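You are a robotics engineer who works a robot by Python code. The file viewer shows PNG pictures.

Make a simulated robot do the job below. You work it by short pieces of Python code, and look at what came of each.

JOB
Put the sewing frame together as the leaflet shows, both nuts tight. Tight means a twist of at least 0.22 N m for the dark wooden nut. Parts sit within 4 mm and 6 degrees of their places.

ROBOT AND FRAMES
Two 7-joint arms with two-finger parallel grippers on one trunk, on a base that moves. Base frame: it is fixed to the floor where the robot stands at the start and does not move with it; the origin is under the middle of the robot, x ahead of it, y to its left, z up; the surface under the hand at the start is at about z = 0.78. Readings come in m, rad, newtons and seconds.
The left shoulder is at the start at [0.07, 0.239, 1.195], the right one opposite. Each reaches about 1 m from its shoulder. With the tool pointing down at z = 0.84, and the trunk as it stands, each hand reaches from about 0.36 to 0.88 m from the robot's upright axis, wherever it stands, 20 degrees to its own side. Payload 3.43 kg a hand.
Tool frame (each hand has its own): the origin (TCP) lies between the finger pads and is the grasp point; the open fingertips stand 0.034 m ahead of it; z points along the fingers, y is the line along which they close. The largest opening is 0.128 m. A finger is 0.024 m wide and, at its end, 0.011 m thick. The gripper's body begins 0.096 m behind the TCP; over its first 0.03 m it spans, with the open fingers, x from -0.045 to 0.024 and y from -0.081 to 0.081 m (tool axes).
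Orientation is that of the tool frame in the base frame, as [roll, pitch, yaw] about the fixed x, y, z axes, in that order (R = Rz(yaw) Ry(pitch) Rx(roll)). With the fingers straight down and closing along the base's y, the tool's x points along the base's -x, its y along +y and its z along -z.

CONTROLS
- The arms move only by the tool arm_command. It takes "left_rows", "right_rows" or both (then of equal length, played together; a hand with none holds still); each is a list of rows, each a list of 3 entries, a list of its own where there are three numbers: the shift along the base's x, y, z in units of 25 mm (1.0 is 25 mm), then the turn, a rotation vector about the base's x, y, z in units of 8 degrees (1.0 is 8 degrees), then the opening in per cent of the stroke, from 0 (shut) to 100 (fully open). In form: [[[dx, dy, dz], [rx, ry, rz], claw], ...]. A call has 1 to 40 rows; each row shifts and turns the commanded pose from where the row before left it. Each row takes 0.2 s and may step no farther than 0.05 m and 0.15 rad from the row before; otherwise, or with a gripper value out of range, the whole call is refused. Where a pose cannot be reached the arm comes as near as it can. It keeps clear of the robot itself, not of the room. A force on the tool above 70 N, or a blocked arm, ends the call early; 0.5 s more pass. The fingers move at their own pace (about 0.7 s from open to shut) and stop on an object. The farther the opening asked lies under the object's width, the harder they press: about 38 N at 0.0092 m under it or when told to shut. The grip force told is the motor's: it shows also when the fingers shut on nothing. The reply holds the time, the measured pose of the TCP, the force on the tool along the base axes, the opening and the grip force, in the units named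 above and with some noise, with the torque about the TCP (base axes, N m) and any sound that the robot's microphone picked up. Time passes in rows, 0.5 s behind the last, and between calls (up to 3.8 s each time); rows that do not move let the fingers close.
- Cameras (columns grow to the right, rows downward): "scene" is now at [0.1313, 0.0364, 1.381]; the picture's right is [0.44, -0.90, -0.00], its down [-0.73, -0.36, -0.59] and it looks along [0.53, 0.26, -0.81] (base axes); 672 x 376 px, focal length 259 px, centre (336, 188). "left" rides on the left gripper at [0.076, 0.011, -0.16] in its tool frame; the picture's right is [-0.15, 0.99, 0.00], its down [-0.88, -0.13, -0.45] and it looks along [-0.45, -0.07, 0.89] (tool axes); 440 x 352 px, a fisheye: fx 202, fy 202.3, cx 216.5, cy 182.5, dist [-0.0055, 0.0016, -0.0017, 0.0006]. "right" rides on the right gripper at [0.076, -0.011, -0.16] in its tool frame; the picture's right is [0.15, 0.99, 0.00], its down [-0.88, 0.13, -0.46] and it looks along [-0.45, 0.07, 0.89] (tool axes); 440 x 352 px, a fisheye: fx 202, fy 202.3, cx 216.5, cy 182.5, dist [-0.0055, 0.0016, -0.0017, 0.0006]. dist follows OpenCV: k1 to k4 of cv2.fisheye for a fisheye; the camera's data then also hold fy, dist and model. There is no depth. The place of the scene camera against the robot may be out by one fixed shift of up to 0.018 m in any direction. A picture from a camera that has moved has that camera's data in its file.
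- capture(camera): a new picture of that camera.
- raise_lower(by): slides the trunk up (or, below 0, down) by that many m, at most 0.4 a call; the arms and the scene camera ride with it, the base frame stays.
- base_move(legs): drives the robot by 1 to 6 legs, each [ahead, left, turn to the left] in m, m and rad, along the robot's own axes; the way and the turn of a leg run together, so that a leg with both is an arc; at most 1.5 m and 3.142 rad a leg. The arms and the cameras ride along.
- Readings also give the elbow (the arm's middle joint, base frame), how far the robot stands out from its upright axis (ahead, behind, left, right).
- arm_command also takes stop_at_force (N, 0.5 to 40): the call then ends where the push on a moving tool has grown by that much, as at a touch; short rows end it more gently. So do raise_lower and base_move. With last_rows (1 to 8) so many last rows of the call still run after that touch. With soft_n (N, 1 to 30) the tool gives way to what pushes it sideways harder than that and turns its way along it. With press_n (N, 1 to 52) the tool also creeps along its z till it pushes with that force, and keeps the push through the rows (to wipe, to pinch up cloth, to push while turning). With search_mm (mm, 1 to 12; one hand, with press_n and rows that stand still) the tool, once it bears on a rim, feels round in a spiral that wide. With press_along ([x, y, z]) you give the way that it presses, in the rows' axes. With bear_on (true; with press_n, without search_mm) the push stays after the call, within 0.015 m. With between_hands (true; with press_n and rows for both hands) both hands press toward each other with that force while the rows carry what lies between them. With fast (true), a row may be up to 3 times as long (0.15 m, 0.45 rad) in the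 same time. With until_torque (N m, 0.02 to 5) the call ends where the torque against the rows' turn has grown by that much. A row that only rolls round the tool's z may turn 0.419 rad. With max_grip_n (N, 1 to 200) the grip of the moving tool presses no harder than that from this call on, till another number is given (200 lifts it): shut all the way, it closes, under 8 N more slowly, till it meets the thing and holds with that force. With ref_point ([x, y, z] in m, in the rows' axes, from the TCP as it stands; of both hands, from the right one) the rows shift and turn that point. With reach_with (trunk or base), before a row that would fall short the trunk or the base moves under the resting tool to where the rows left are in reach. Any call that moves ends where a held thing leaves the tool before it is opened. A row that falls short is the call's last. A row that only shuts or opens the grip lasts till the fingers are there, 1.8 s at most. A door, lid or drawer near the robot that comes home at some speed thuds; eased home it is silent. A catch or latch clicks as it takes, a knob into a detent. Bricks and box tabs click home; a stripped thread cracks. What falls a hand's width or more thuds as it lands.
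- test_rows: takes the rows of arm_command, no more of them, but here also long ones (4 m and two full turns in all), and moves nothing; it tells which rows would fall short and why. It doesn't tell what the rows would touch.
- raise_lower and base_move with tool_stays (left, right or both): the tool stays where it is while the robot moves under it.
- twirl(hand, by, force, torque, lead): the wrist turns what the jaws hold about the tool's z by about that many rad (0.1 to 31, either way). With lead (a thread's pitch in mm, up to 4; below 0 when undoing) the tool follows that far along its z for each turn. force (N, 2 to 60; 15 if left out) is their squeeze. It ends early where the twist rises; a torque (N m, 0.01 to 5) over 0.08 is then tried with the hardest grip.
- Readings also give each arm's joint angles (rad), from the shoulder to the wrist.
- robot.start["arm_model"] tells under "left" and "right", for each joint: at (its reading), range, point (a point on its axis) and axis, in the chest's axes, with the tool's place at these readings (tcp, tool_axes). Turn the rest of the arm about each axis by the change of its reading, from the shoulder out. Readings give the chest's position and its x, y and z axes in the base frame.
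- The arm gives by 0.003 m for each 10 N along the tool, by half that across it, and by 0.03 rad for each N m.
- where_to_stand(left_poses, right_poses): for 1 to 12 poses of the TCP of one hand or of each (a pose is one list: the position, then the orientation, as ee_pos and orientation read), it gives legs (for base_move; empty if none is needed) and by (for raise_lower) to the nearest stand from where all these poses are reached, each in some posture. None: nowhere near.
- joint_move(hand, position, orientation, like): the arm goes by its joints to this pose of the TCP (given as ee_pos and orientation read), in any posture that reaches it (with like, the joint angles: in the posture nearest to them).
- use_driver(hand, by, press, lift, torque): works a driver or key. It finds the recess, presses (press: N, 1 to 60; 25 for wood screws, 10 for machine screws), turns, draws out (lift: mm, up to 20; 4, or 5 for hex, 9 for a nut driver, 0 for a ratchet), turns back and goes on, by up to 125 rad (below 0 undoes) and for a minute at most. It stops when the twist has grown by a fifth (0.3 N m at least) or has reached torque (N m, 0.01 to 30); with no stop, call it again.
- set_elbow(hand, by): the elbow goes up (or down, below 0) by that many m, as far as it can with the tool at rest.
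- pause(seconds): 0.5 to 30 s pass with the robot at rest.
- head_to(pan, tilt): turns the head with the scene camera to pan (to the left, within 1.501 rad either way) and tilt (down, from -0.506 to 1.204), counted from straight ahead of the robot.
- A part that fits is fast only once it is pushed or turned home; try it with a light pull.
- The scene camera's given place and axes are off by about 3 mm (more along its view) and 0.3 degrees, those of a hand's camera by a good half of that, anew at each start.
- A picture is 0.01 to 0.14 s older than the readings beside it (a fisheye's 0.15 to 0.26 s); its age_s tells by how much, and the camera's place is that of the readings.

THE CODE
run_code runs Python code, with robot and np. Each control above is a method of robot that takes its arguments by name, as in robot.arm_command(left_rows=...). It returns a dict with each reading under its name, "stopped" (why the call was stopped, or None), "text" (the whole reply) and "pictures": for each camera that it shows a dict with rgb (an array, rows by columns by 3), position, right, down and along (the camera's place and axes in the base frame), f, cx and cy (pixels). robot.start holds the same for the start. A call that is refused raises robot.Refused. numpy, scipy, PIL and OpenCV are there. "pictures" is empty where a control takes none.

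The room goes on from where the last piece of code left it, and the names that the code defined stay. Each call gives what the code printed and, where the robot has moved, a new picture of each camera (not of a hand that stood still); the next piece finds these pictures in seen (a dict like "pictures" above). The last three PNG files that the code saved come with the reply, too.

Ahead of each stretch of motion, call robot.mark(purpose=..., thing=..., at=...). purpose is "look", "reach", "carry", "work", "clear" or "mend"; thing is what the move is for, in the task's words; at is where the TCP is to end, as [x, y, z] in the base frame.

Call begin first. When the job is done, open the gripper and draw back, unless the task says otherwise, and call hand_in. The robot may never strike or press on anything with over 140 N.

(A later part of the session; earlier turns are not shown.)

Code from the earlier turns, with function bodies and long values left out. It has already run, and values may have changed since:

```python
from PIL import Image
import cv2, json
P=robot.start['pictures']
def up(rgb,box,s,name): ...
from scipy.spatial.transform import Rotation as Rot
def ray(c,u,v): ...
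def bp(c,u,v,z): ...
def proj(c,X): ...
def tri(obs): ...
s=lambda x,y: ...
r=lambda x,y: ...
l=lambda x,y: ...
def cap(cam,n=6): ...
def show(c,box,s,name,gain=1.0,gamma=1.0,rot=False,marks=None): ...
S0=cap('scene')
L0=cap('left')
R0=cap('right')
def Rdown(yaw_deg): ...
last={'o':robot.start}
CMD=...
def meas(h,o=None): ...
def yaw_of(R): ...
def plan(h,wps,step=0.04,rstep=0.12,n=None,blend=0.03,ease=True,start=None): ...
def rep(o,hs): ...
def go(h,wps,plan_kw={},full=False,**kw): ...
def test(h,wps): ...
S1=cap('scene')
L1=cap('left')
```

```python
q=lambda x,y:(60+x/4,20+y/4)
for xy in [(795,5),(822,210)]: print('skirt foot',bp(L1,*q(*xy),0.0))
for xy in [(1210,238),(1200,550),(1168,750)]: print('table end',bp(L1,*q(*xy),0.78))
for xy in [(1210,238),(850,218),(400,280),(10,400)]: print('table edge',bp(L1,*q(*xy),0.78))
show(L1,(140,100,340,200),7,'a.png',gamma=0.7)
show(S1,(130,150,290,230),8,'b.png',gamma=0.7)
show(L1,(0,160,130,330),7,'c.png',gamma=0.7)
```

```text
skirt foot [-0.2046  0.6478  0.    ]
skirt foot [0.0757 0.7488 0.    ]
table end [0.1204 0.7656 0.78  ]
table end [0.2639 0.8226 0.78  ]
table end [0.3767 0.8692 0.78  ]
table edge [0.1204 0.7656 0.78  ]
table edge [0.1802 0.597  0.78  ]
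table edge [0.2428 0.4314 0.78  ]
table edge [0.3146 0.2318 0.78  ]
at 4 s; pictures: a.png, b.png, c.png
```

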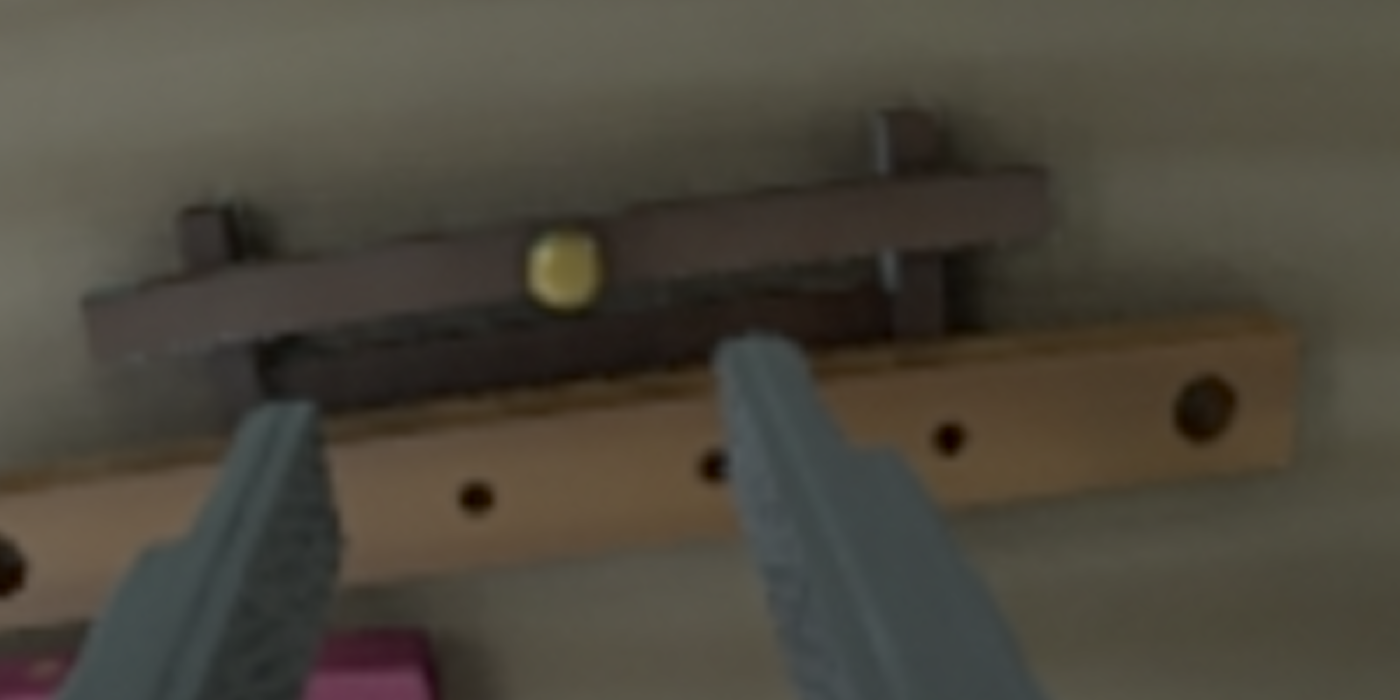

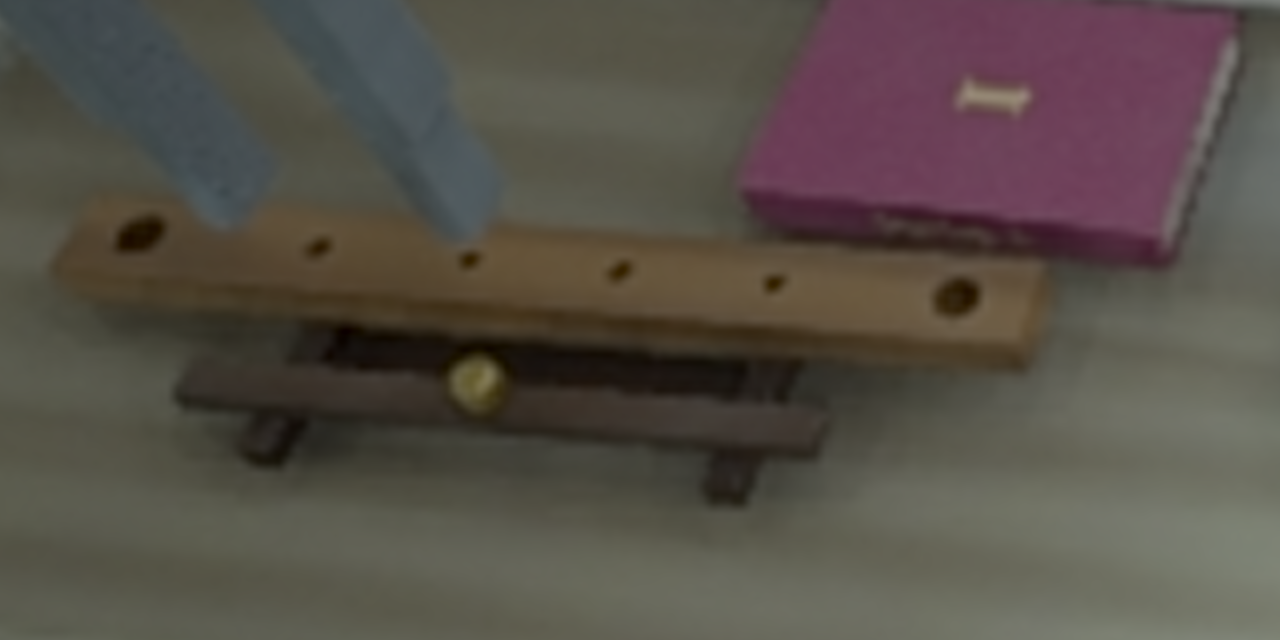

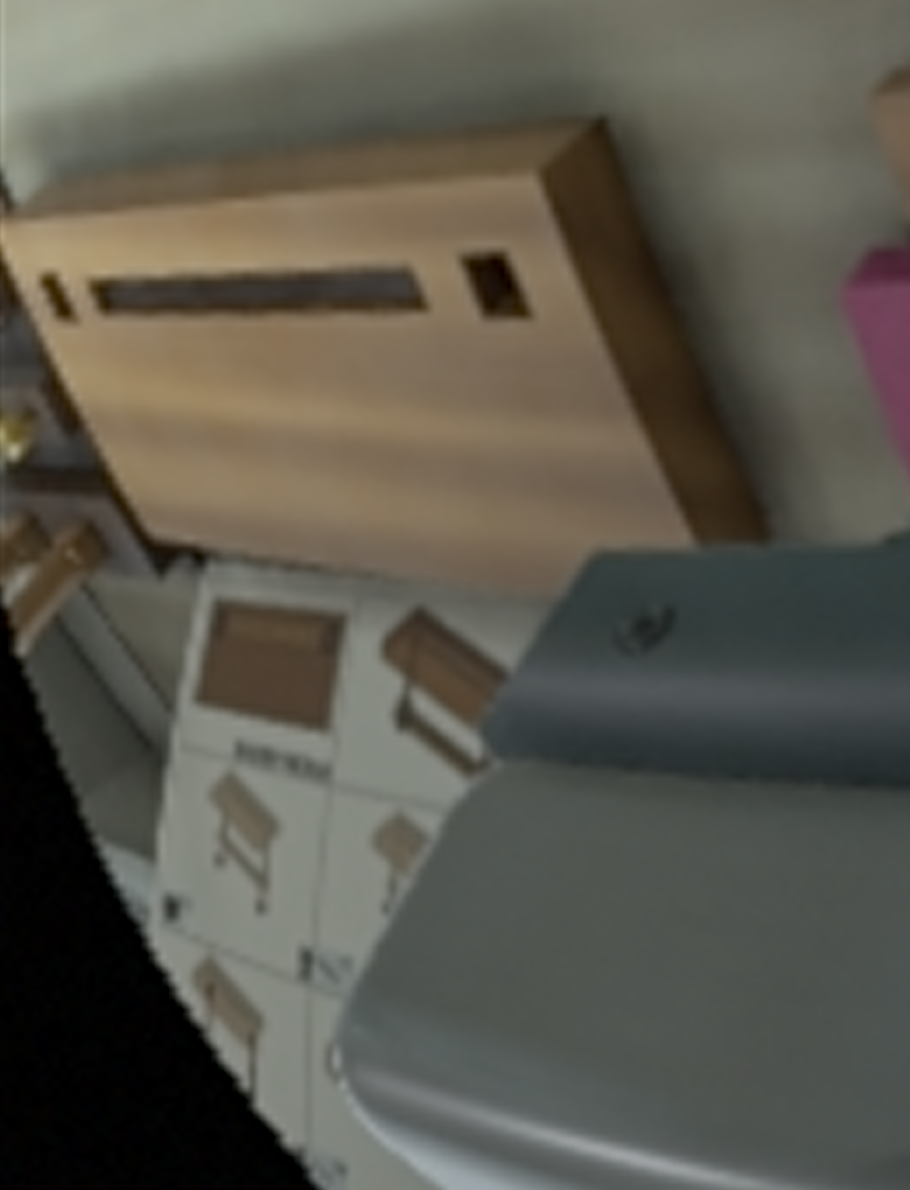

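```python
TY=np.radians(20);U=np.array([np.cos(TY),np.sin(TY),0]);V=np.array([-np.sin(TY),np.cos(TY),0])
robot.mark(purpose='reach',thing='slat (elbow kept off the side wall)',at=[0.298,0.533,0.94])
o=robot.set_elbow(hand='left',by=0.2);last['o']=o
print(o['text']);print('elbow v',np.array(o['left_elbow'])@V)
```

```text
time_s: 7.4
left_ee_pos: [0.2986, 0.5335, 0.9396]
left_orientation: [-3.14, -0.005, -2.778]
left_force: [0.5, -0.4, 0.6]
left_torque: [-0.01, -0.01, 0.0]
left_opening: 0.0576
left_grasp_force: 0.1
left_joint angles: [0.183, 2.124, -0.749, 2.328, -1.468, 0.834, -2.323]
left_elbow: [0.0567, 0.6165, 1.4001]
right_ee_pos: [0.6419, -0.3666, 1.1234]
right_orientation: [3.141, -0.001, 3.141]
right_force: [-0.3, -0.4, -0.4]
right_torque: [-0.05, -0.01, 0.01]
right_opening: 0.1282
right_grasp_force: 0.2
right_joint angles: [1.613, 0.827, -1.166, 1.504, -1.571, 2.005, -2.457]
right_elbow: [0.3803, -0.5328, 1.2207]
trunk travel left (down, up): [-0.675, 0.265]
robot x, y, heading: [-0.0004, 0.0011, 0.001]
stands out: [0.701, 0.299, 0.697, 0.618]
chest position: [0.0042, -0.0009, 1.1929]
chest axes: [[1.0, 0.0, -0.0032], [0.0, 1.0, -0.0002], [0.0032, 0.0002, 1.0]]
head pan, tilt: [0.459, 0.937]
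elbow v 0.5599279585879472
at 7 s; pictures: scene
```

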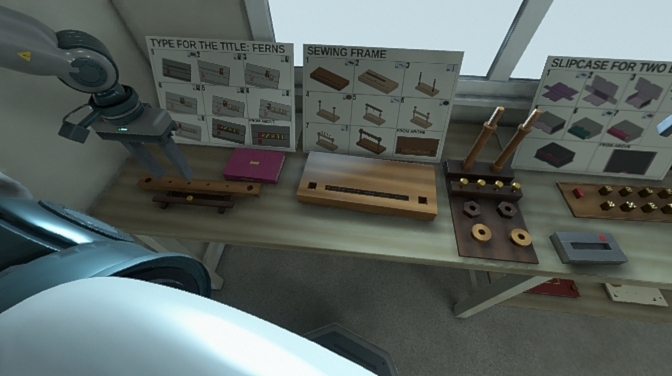

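```python
def capx(cam,n=6):
    c=cap(cam,n);c['cam']=cam
    if cam!='scene':
        o=robot.capture(camera=cam)
        k=cam+'_ee_pos'
        src=o if k in o else last['o']
        c['tp'],c['tR']=meas(cam,src);c['open']=src[cam+'_opening']
    return c
print(robot.capture(camera='left').keys())
L2=capx('left');S2=capx('scene')
for c,n in((S0,'scene'),(S1,'scene'),(L0,'left'),(L1,'left'),(R0,'right')): c['cam']=n
def blob(c,u,v,r=4,dark=True,ch=None):
    a=np.asarray(c['rgb'],float); g=a.mean(2) if ch is None else ch(a)
    if not dark: g=-g
    for it in range(3):
        xs=np.linspace(-r,r,int(8*r)+1);X,Y=np.meshgrid(xs,xs)
        w=cv2.remap(g.astype(np.float32),(X+u).astype(np.float32),(Y+v).astype(np.float32),cv2.INTER_CUBIC)
        rr=np.hypot(X,Y);bg=np.median(w[(rr>r*0.85)&(rr<=r)]);mn=np.percentile(w[rr<r*0.8],3)
        m=np.clip((bg-w)/(bg-mn+1e-6),0,1);m=np.clip((m-0.25)/0.3,0,1)*(rr<=r)
        u+=(m*X).sum()/m.sum();v+=(m*Y).sum()/m.sum()
    return np.array([u,v])
show(L0,(120,70,310,220),7,'a.png',gamma=0.8)
show(S2,(290,145,450,230),8,'b.png',gamma=0.8)
show(R0,(245,60,430,175),7,'c.png',gamma=0.8)
```

```text
dict_keys(['stopped', 'text', 'taken', 'pictures'])
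at 7 s; pictures: a.png, b.png, c.png
```

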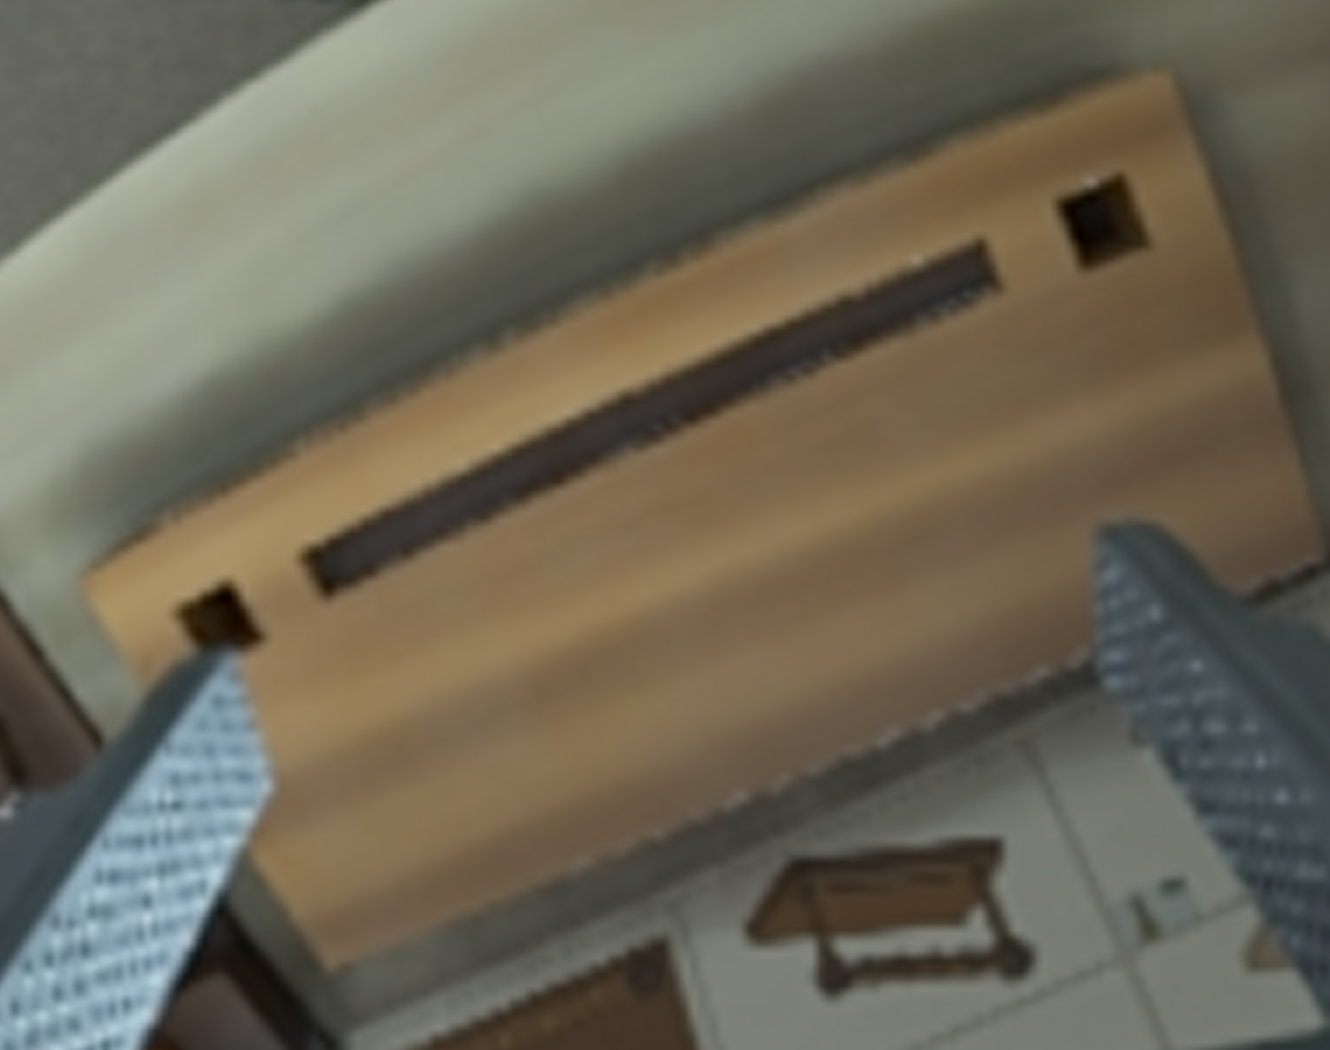

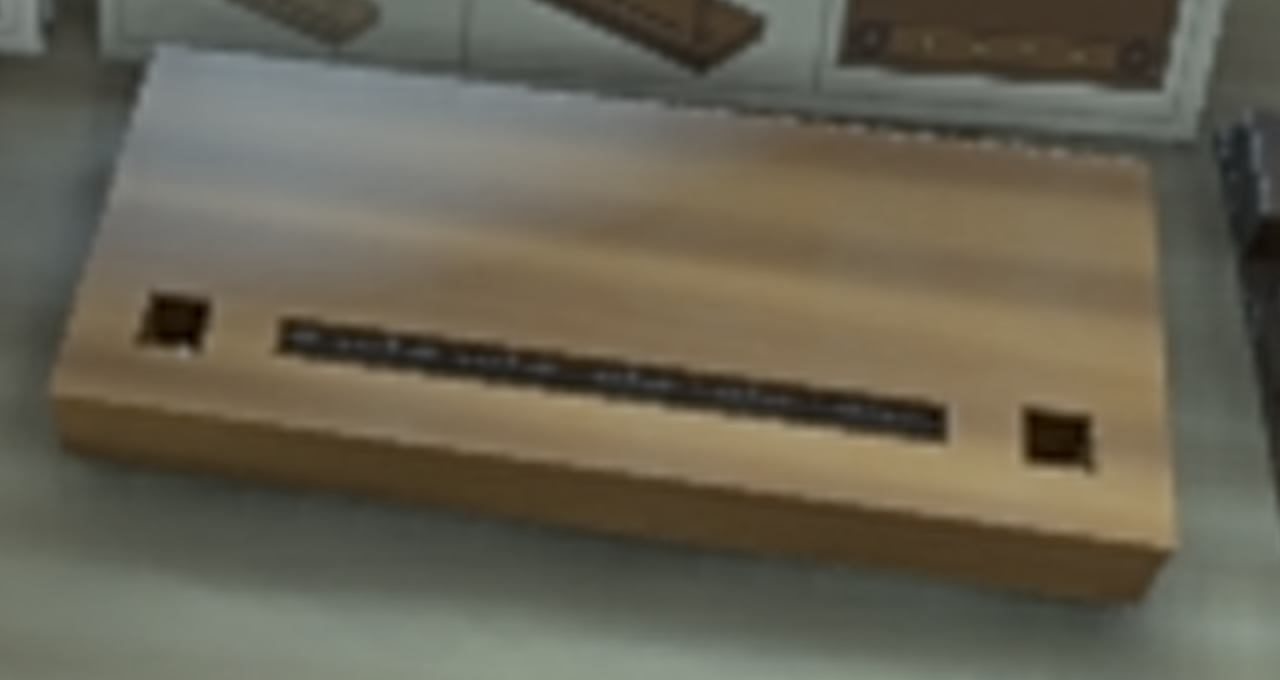

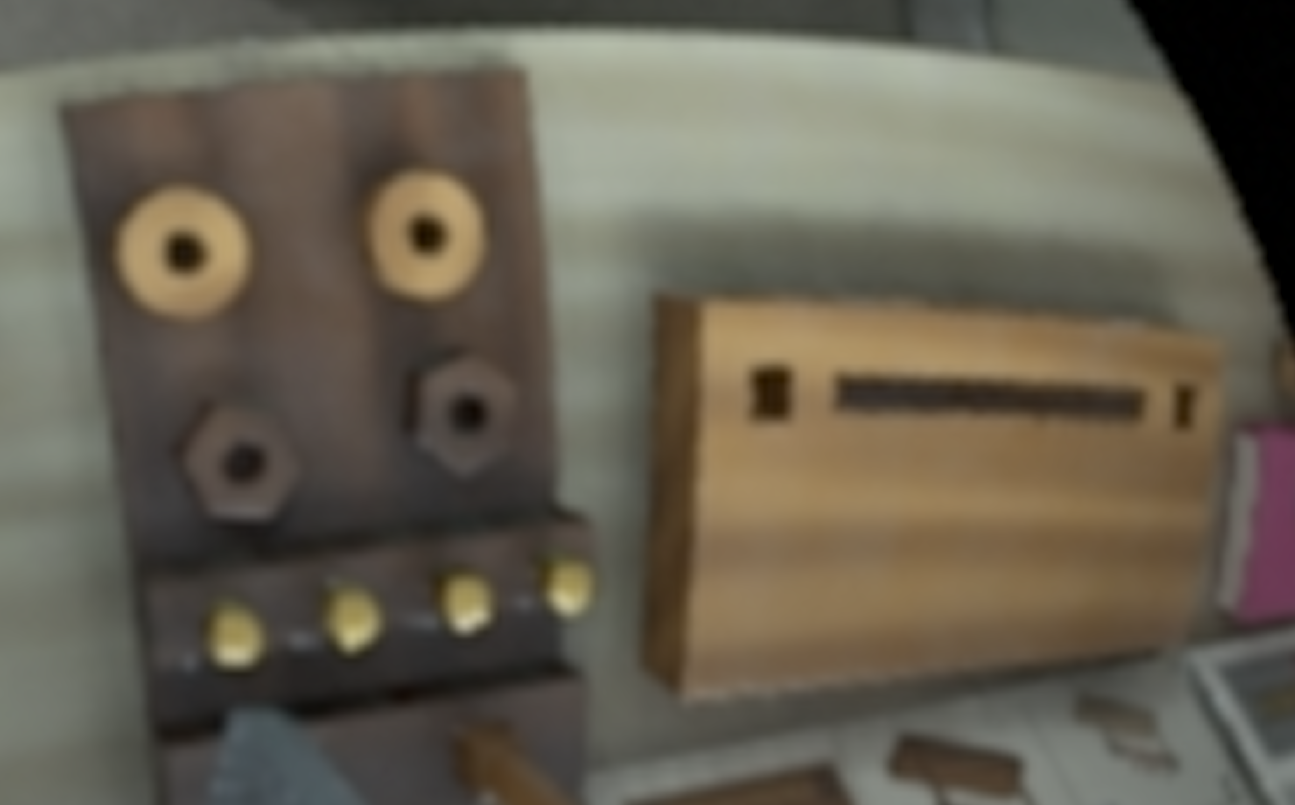

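```python
from scipy.optimize import least_squares
OBS=[]
def add(c,box,s,d,ref={}):
    for k,(x,y) in d.items():
        uv=np.array([box[0]+x/s,box[1]+y/s])
        if k in ref:
            uv2=blob(c,*uv,r=ref[k]);
            if np.linalg.norm(uv2-uv)>0.6: print('moved',k,uv2-uv)
            uv=uv2
        OBS.append((c,k,uv,0.2 if k in ref else 0.35))
add(L0,(120,70),7,dict(hL=(1104.5,222.5),hR=(221,624.5),sLF=(986,238),sLB=(1004,288),sRF=(297,552),sRB=(325,601),FL=(1169,68),FR=(80,575),BR=(328,973)))
add(S2,(290,145),8,dict(hL=(174,321),hR=(1058,438),sLB=(284,316),sLF=(275,353),sRB=(947,404),sRF=(947,443),FL=(50,392),FR=(1175,548),BR=(1147,162),BL=(157,45)),dict(hL=7,hR=7))
add(R0,(245,60),7,dict(hR=(771,394),hL=(1184,408),sRF=(835,374),sRB=(835,412),sLF=(1146,389),sLB=(1143,420),FR=(704,298),BR=(686,702),FL=(1224,343),w1=(427,235),w2=(184,252),n1=(467,412),n2=(243,463),tFL=(525,68),tFR=(60,105)),dict(hR=6,hL=4.5,w1=5,w2=5,n1=5,n2=5))
add(L1,(0,160),7,dict(hL=(496,287),hR=(58,298),sLF=(411,266),sLB=(429,310),sRF=(88,281),sRB=(104,314),FL=(538,174),BR=(148,538)))
add(S1,(130,150),8,dict(b0=(957,297),b1=(774,283),b2=(620,271),b3=(470,260),b4=(318,247),b5=(141,234),knob=(478,383),bookFR=(1173,240),bookFL=(742,190)),dict(b0=4.5,b1=3,b2=3,b4=3,b5=4.5))
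add(L1,(60,20),4,dict(b0=(317,643),b2=(592,604),b4=(863,571),b5=(1008,552),knob=(643,473)),dict(b0=7,b2=4.5,b4=4.5,b5=7))
add(L0,(300,10),9,dict(b0=(336,511),b1=(511,444),b2=(639,400),b3=(755,362),knob=(640,208)),dict(b0=5.5,b1=3.5,b2=3.5,b3=3.5))
add(S0,(280-.5,20-.5),4,dict(w1=(807,852),w2=(965,870),n1=(771,754),n2=(912,757),tFL=(718,945),tFR=(1035,975)),dict(w1=5,w2=5,n1=5,n2=5))
add(L0,(40-.5,20-.5),3,dict(w1=(176,428),w2=(117,472),tFL=(190,330),tFR=(78,436)),dict(w1=4.5,w2=3.5))
CAL={'scene':np.zeros(6),'left':np.zeros(6),'right':np.zeros(6)}
def fix(c,cal=None):
    x=(cal or CAL)[c['cam']]
    A=np.c_[c['right'],c['down'],c['along']]
    u_,_,vt=np.linalg.svd(A);A=u_@vt
    d=dict(c);d['position']=np.array(c['position'])+(x[:3] if c['cam']=='scene' else A@x[:3])
    A=A@Rot.from_rotvec(x[3:]).as_matrix();d['right'],d['down'],d['along']=A.T
    return d
LEVEL=[['hL','hR','sLF','sLB','sRF','sRB','FL','FR','BR','BL'],['b0','b1','b2','b3','b4','b5'],['w1','w2'],['n1','n2'],['tFL','tFR']]
EXTRA=[]
def BA():
    global PT
    cnt={}
    for c,k,uv,s_ in OBS: cnt.setdefault(k,[]).append((fix(c),*uv))
    names=[k for k in cnt if len(cnt[k])>1]
    X0=np.array([tri(cnt[k])[0] for k in names]);ix={k:i for i,k in enumerate(names)}
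    cams=[];[cams.append(c) for c,*_ in OBS if not any(c is d for d in cams)]
    grp=[[ (ix[k],uv,s_) for c2,k,uv,s_ in OBS if c2 is c and k in ix] for c in cams]
    def res(x,det=False):
        cal={'scene':x[:6],'left':x[6:12],'right':x[12:18]};X=x[18:].reshape(-1,3);R=[];D=[]
        for c,g in zip(cams,grp):
            if not g: continue
            e=proj(fix(c,cal),X[[i for i,_,_ in g]])-np.array([uv for _,uv,_ in g])
            R.append((e/np.array([s_ for *_,s_ in g])[:,None]).ravel());D.append((c['cam'],[(names[i],np.round(a,1).tolist()) for (i,_,_),a in zip(g,e) if np.abs(a).max()>0.5],np.sqrt((e**2).mean())))
        R+= [x[:3]/0.01,x[3:6]/0.005,x[6:9]/0.002,x[9:12]/0.003,x[12:15]/0.002,x[15:18]/0.003]
        for L in LEVEL:
            z=np.array([X[ix[k],2] for k in L if k in ix])
            if len(z)>1: R.append((z-z.mean())/0.0002)
        for f in EXTRA: R.append(np.ravel(f(cal)))
        return D if det else np.concatenate(R)
    sol=least_squares(res,np.r_[CAL['scene'],CAL['left'],CAL['right'],X0.ravel()],loss='soft_l1',x_scale=0.001)
    x=sol.x;CAL.update({'scene':x[:6],'left':x[6:12],'right':x[12:18]});PT=dict(zip(names,x[18:].reshape(-1,3)))
    for d in res(x,True): print(d)
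    print(CAL)
    for k in names: print(k,PT[k],end='; ')
    print()
BA()
d=PT['hL']-PT['hR'];print('holes',np.linalg.norm(d),np.degrees(np.arctan2(-d[0],d[1])))
d=PT['b5']-PT['b0'];print('bar',np.linalg.norm(d),np.degrees(np.arctan2(-d[0],d[1])))
print('slot',np.linalg.norm(PT['sLF']-PT['sRF']),np.linalg.norm(PT['sLF']-PT['sLB']),np.linalg.norm(PT['sRF']-PT['sRB']))
```

```text
moved w1 [-0.1989 -0.5732]
moved w2 [-0.2986 -0.576 ]
moved w1 [-0.7934 -0.0463]
moved w2 [-0.7166  0.4268]
('left', [('tFL', [-0.6, -0.6]), ('tFR', [-0.9, -0.7])], np.float64(0.2780776196984796))
('scene', [], np.float64(0.15556292860255766))
('right', [('BR', [-0.6, -0.2])], np.float64(0.169591469269277))
('left', [('BR', [0.6, -0.1])], np.float64(0.15595825054816206))
('scene', [], np.float64(0.05491874157725726))
('scene', [], np.float64(0.1692744895400314))
{'scene': array([-0.0054, -0.0085, -0.0059,  0.0004,  0.0013,  0.0018]), 'left': array([ 0.0001,  0.0001,  0.0007,  0.0017, -0.002 ,  0.0001]), 'right': array([-0.0001,  0.0003, -0.0007,  0.0003,  0.0028, -0.0021])}
hL [0.4666 0.2698 0.8204]; hR [ 0.5503 -0.0074  0.8204]; sLF [0.4691 0.2341 0.8204]; sLB [0.4839 0.2381 0.8204]; sRF [0.5325 0.0235 0.8204]; sRB [0.5477 0.0282 0.8204]; FL [0.4235 0.2931 0.8204]; FR [ 0.5256 -0.0506  0.8204]; BR [ 0.6799 -0.0053  0.8204]; w1 [ 0.5361 -0.1628  0.8024]; w2 [ 0.5651 -0.2493  0.8024]; n1 [ 0.5961 -0.1306  0.8044]; n2 [ 0.6335 -0.2124  0.8044]; tFL [ 0.4612 -0.1296  0.7859]; tFR [ 0.5231 -0.2983  0.786 ]; b0 [0.3922 0.4217 0.8101]; b1 [0.3693 0.4814 0.8101]; b2 [0.3502 0.5319 0.8101]; b3 [0.3311 0.5817 0.8101]; b4 [0.3122 0.6322 0.8101]; b5 [0.2894 0.6919 0.8101]; knob [0.2939 0.5394 0.8124]; 
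holes 0.28956395384789374 16.80036708780073
bar 0.2891476569904228 20.82425403660644
slot 0.2199664210909897 0.015336547838953059 0.015942666185825898
at 7 s; pictures: none, as the robot has not moved
```

```python
fL1,fS1,fL0=fix(L1),fix(S1),fix(L0)
a=lambda x,y:(fL1,140+x/7,100+y/7)
b=lambda x,y:(fS1,130+x/8,150+y/8)
c_=lambda x,y:(fL0,300+x/9,10+y/9)
cs={}
for k,o_ in dict(RF=[a(81,302),b(820,448),c_(328,268)],RB=[a(93,365),b(832,410),c_(352,322)],LF=[a(1047,172),b(174,394)],LB=[a(1049,238),b(198,358)]).items():
    cs[k]=tri(o_)[0];print(k,*tri(o_))
for z in (0.796,0.799,0.802):
    Q=[bp(*a(*xy),z) for xy in [(81,302),(93,365),(1047,172),(1049,238)]]
    d=(Q[2]+Q[3]-Q[0]-Q[1])/2
    print(z,np.mean(Q,0),np.linalg.norm(d),np.degrees(np.arctan2(-d[0],d[1])),np.linalg.norm(Q[0]-Q[1]),np.linalg.norm(Q[2]-Q[3]))
fL2=fix(L2)
# finger model check
def toolpts(c,pts): return c['tp']+c['tR'].apply(np.array(pts))
g=L2['open']/2
mk=proj(fL2,toolpts(L2,[[x,sy*(g+dy),0.034] for x in(-0.012,0.012) for sy in(-1,1) for dy in (0,0.011)]))
show(L2,(160,120,280,200),11,'a.png',gamma=0.7,marks=list(mk)+[proj(fL2,PT['knob'])])
show(S2,(175,185,205,210),30,'b.png',gamma=0.6)
show(L0,(358,22,384,44),30,'c.png',gamma=0.6)
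```

```text
RF [0.3269 0.434  0.7991] [array([-0.4,  0.2]), array([-0.9,  0. ]), array([-0.5,  0.4])]
RB [0.3407 0.439  0.8   ] [array([-0.2,  0. ]), array([-0.6, -0.1]), array([-0.4,  0.2])]
LF [0.2495 0.6389 0.7993] [array([-0.1,  0.2]), array([-0.1,  0.1])]
LB [0.2639 0.6448 0.7981] [array([-0. ,  0.1]), array([-0.1,  0. ])]
0.796 [0.2957 0.5395 0.796 ] 0.22120291878110165 20.65533308449734 0.015382059731140436 0.015428602396521753
0.799 [0.295  0.5393 0.799 ] 0.2190130606137964 20.655333084497343 0.015229780867381243 0.01527586277104889
0.802 [0.2943 0.5391 0.802 ] 0.21682320244649125 20.65533308449734 0.015077502003622012 0.015123123145576029
at 7 s; pictures: a.png, b.png, c.png
```

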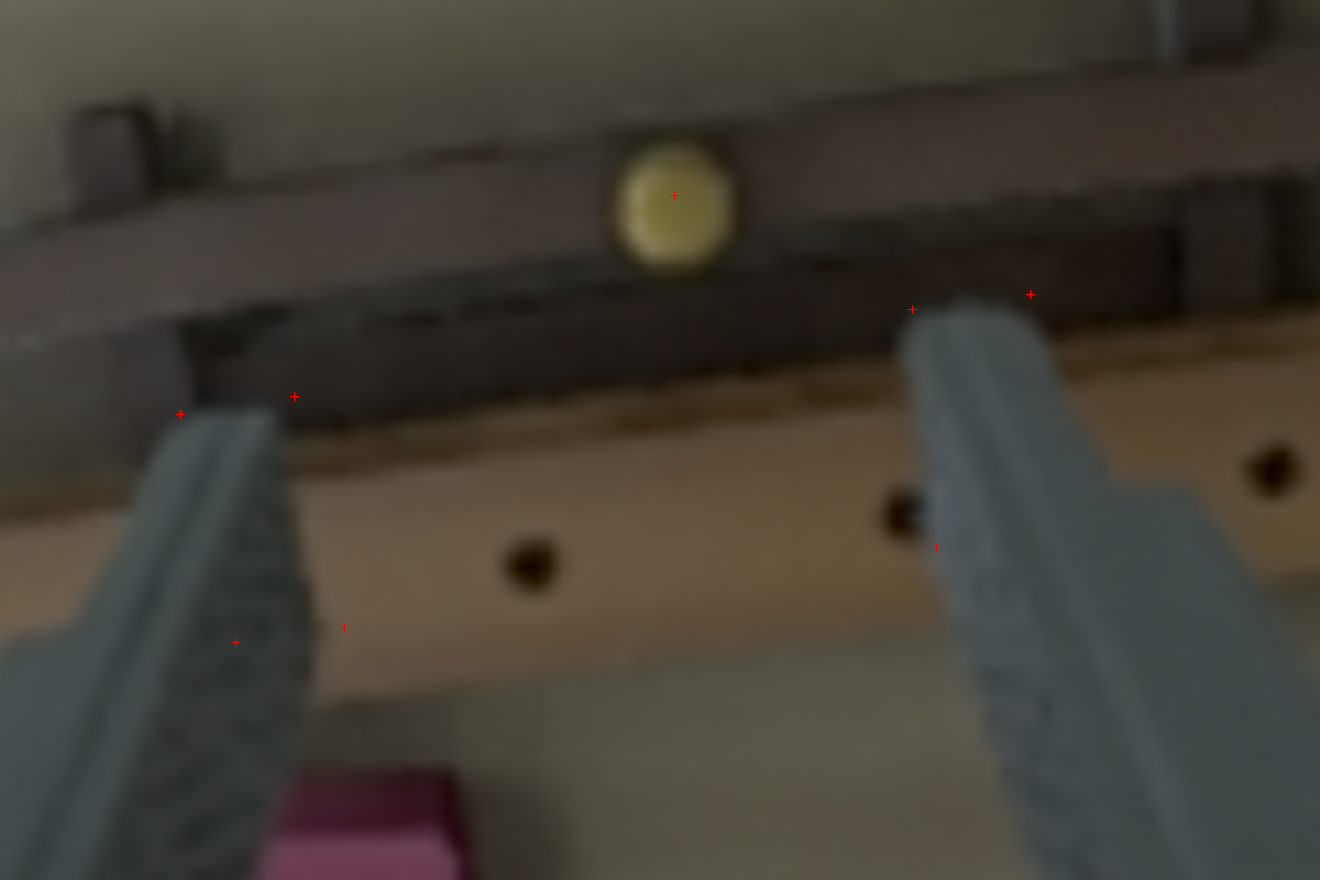

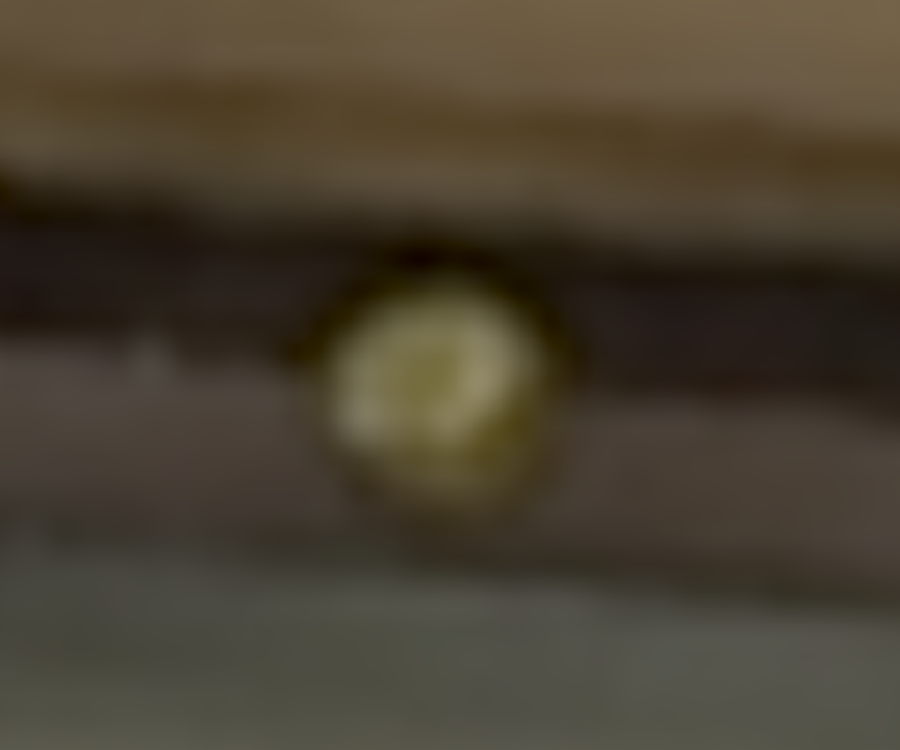

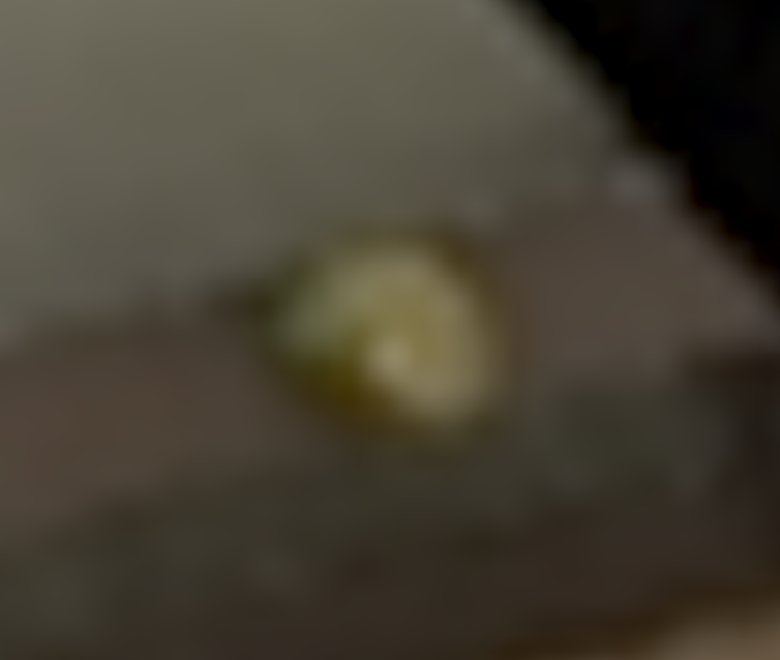

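```python
kn=bp(fL2,160+674/11,120+207/11,0.8124);print(kn)
tgt=np.array([kn[0],kn[1],0.838])+V*0.001
print(CMD['left'][0],meas('left')[0])
robot.mark(purpose='reach',thing='slat by its brass knob',at=tgt.tolist())
o=go('left',[(tgt+[0,0,0.03],Rdown(20.8),30),(tgt,None,28)],plan_kw=dict(step=0.025,blend=0.012))
print(o['left_elbow'],np.array(o['left_elbow'])@V)
L3=capx('left');fL3=fix(L3)
show(L3,(150,110,290,210),9,'a.png',gamma=0.7,marks=proj(fL3,toolpts(L3,[[0,0,0.0256],[0,0,0.034]])))
S3=capx('scene');show(S3,(140,160,250,225),10,'b.png',gamma=0.7)
```

```text
[0.2955 0.5398 0.8124]
[0.298 0.533 0.94 ] [0.2986 0.5335 0.9396]
t 9.3 stopped: None
left [0.2929 0.5427 0.8376] yaw 20.83 z-axis [-0.0015 -0.0044 -1.    ] F [-0.2, 0.6, 0.5] T [0.03, -0.02, 0.0] open 0.0371 grip 0.0 | cmd err [-0.0022  0.002  -0.0004]
[0.0835, 0.6502, 1.318] 0.5824294600673043
at 9 s; pictures: scene, left, a.png, b.png
```

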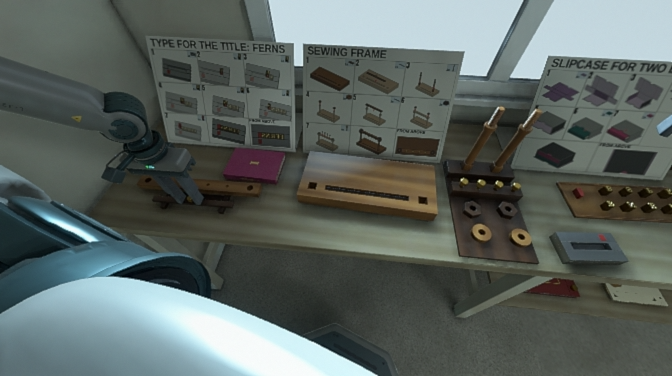

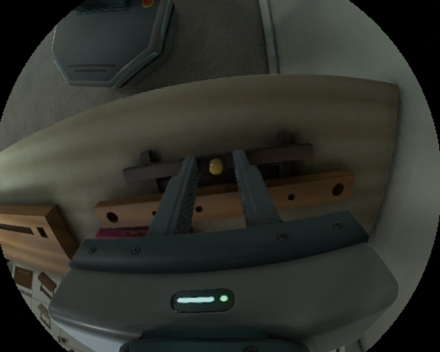

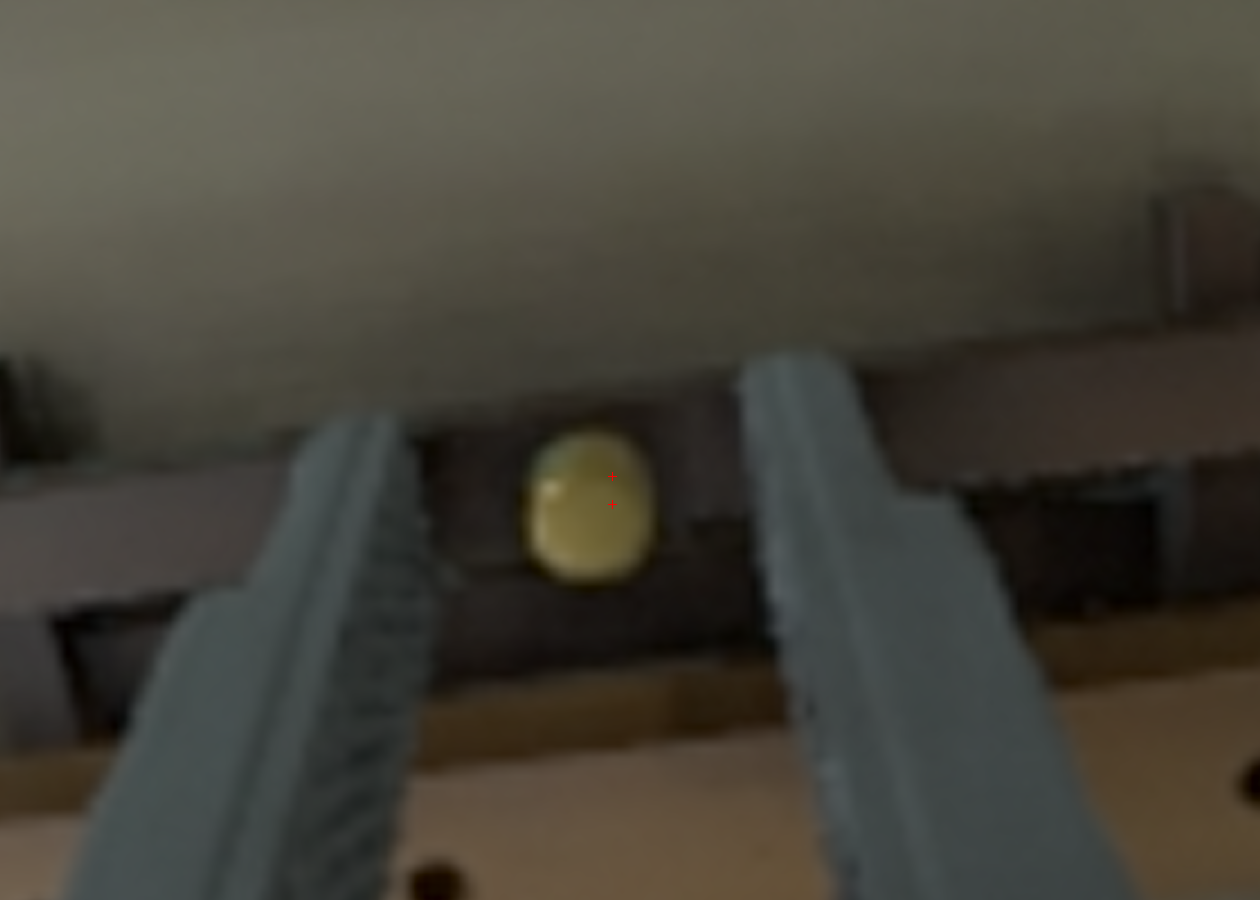

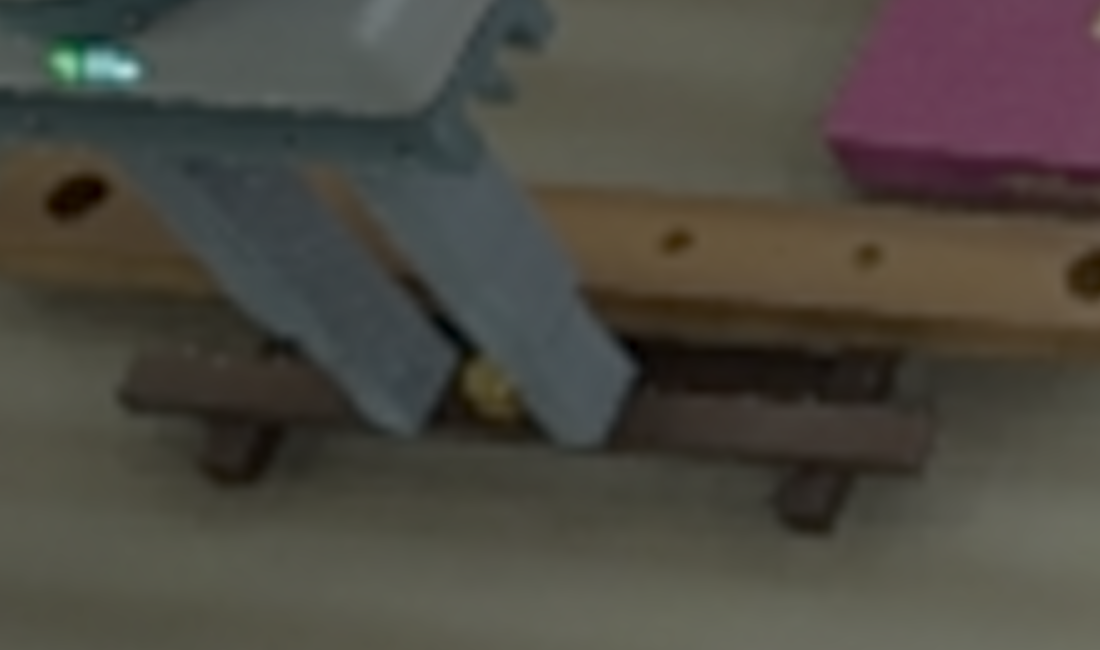

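```python
def mount(c,o,h):
    p,R=meas(h,o);A=np.c_[c['right'],c['down'],c['along']]
    return R.inv().apply(np.array(c['position'])-p),(R.inv()*Rot.from_matrix(A))
m=mount(P['left'],robot.start,'left');print(m[0],m[1].as_rotvec())
m=mount(P['right'],robot.start,'right');print(m[0],m[1].as_rotvec())
m=mount(o['pictures']['left'],o,'left');print(m[0],m[1].as_rotvec())
print(L3['position'],o['pictures']['left']['position'])
robot.mark(purpose='reach',thing='slat by its brass knob',at=tgt.tolist())
o=robot.arm_command(left_rows=[[[0,0,0],[0,0,0],0]],max_grip_n=15);last['o']=o;CMD['left'][2]=0;rep(o,['left'])
m=mount(o['pictures']['left'],o,'left');print(m[0],m[1].as_rotvec())
L4=capx('left');show(L4,(100,110,340,210),5.5,'a.png',gamma=0.7)
```

```text
[ 0.0757  0.0114 -0.1614] [-0.3484 -0.4045  1.6816]
[ 0.0741 -0.0128 -0.1594] [-0.3905 -0.3387  1.3944]
Traceback (most recent call last):
  File "code12", line 7, in <module>
    m=mount(o['pictures']['left'],o,'left');print(m[0],m[1].as_rotvec())
            ~~~~~~~~~~~~~^^^^^^^^
KeyError: 'left'
at 9 s; pictures: none, as the robot has not moved
```

```python
print(o['pictures'].keys(),L3['position'])
m=mount(L3,o,'left');print(m[0],m[1].as_rotvec())
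m=mount(L1,{'left_ee_pos':[0.2992, 0.5351, 0.9385],'left_orientation':[-3.138, -0.005, -2.778]},'left');print(m[0],m[1].as_rotvec())
m=mount(L2,{'left_ee_pos':[0.2986, 0.5335, 0.9396],'left_orientation':[-3.14, -0.005, -2.778]},'left');print(m[0],m[1].as_rotvec())
robot.mark(purpose='reach',thing='slat by its brass knob',at=tgt.tolist())
o=robot.arm_command(left_rows=[[[0,0,0],[0,0,0],0]],max_grip_n=15);last['o']=o;CMD['left'][2]=0;rep(o,['left'])
L4=capx('left');show(L4,(100,110,340,210),5.5,'a.png',gamma=0.7)
m=mount(L4,o,'left');print(m[0],m[1].as_rotvec())
```

```text
dict_keys([]) [0.218  0.5253 0.9995]
[ 0.0767  0.0098 -0.1617] [-0.3519 -0.405   1.6809]
[ 0.0775  0.0108 -0.1608] [-0.3526 -0.4042  1.6801]
[ 0.0755  0.0114 -0.1601] [-0.3512 -0.4045  1.6812]
t 11.5 stopped: None
left [0.2953 0.5404 0.8387] yaw 20.83 z-axis [-0.0034 -0.0051 -1.    ] F [-0.3, 0.4, 0.0] T [-0.03, 0.02, -0.02] open 0.0125 grip 12.4 | cmd err [ 0.0002 -0.0003  0.0007]
[ 0.0774  0.0121 -0.1594] [-0.3526 -0.405   1.6813]
at 12 s; pictures: scene, left, a.png
```

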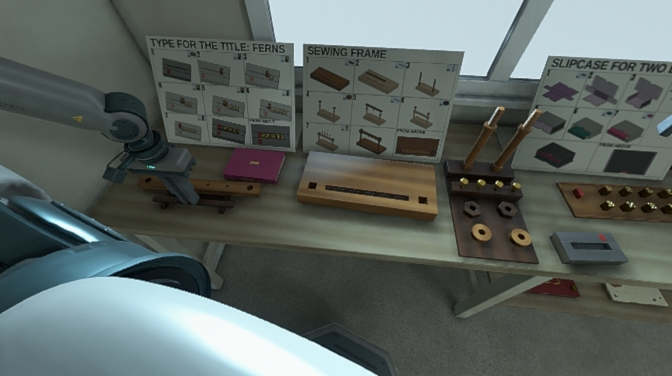

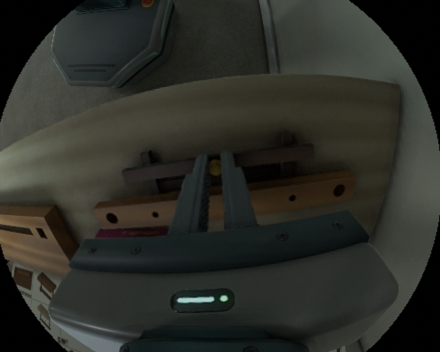

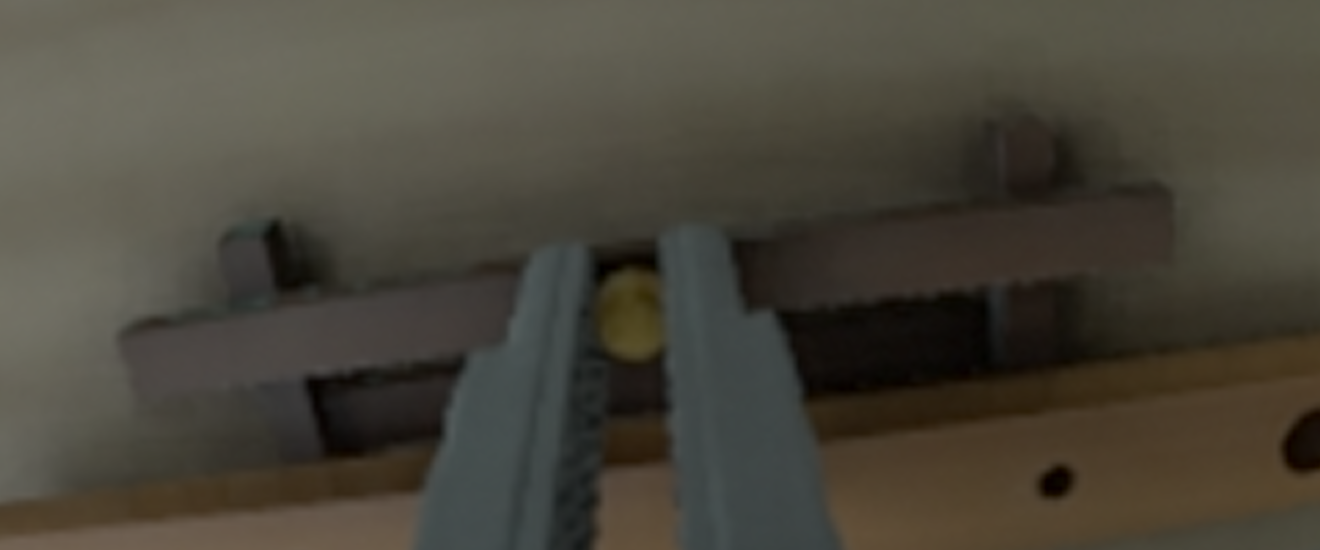

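```python
print(L3['position'],L4['position'],L3['along'],L4['along'])
slotc=np.mean([PT[k] for k in('sLF','sLB','sRF','sRB')],0);print(slotc)
p0=CMD['left'][0].copy()
t1=np.array([slotc[0],slotc[1]+0.001,0.875])
robot.mark(purpose='carry',thing='slat to the slot of the base',at=t1.tolist())
o=go('left',[(p0+[0,0,0.06],None,None),(t1+[-0.01,0.02,0.025],Rdown(16.95),None),(t1,None,None)],plan_kw=dict(step=0.035,blend=0.025))
print(o['left_elbow'],o['left_joint angles'])
L5=capx('left');show(L5,(50,110,390,230),4,'a.png',gamma=0.7)
S5=capx('scene');show(S5,(290,145,450,230),8,'b.png',gamma=0.8)
```

```text
[0.218  0.5253 0.9995] [0.2192 0.525  0.9984] [ 0.4441  0.096  -0.8908] [ 0.4426  0.0957 -0.8916]
[0.5083 0.131  0.8204]
t 18.2 stopped: None
left [0.5074 0.1313 0.8748] yaw 16.76 z-axis [ 0.0011 -0.0003 -1.    ] F [-0.5, -0.3, -0.3] T [0.03, -0.01, -0.03] open 0.0125 grip 12.0 | cmd err [-0.0009 -0.0007 -0.0002]
[0.4257, 0.4596, 1.1096] [1.326, 0.621, -1.496, 2.072, -1.782, 1.604, -1.407]
at 18 s; pictures: scene, left, a.png, b.png
```

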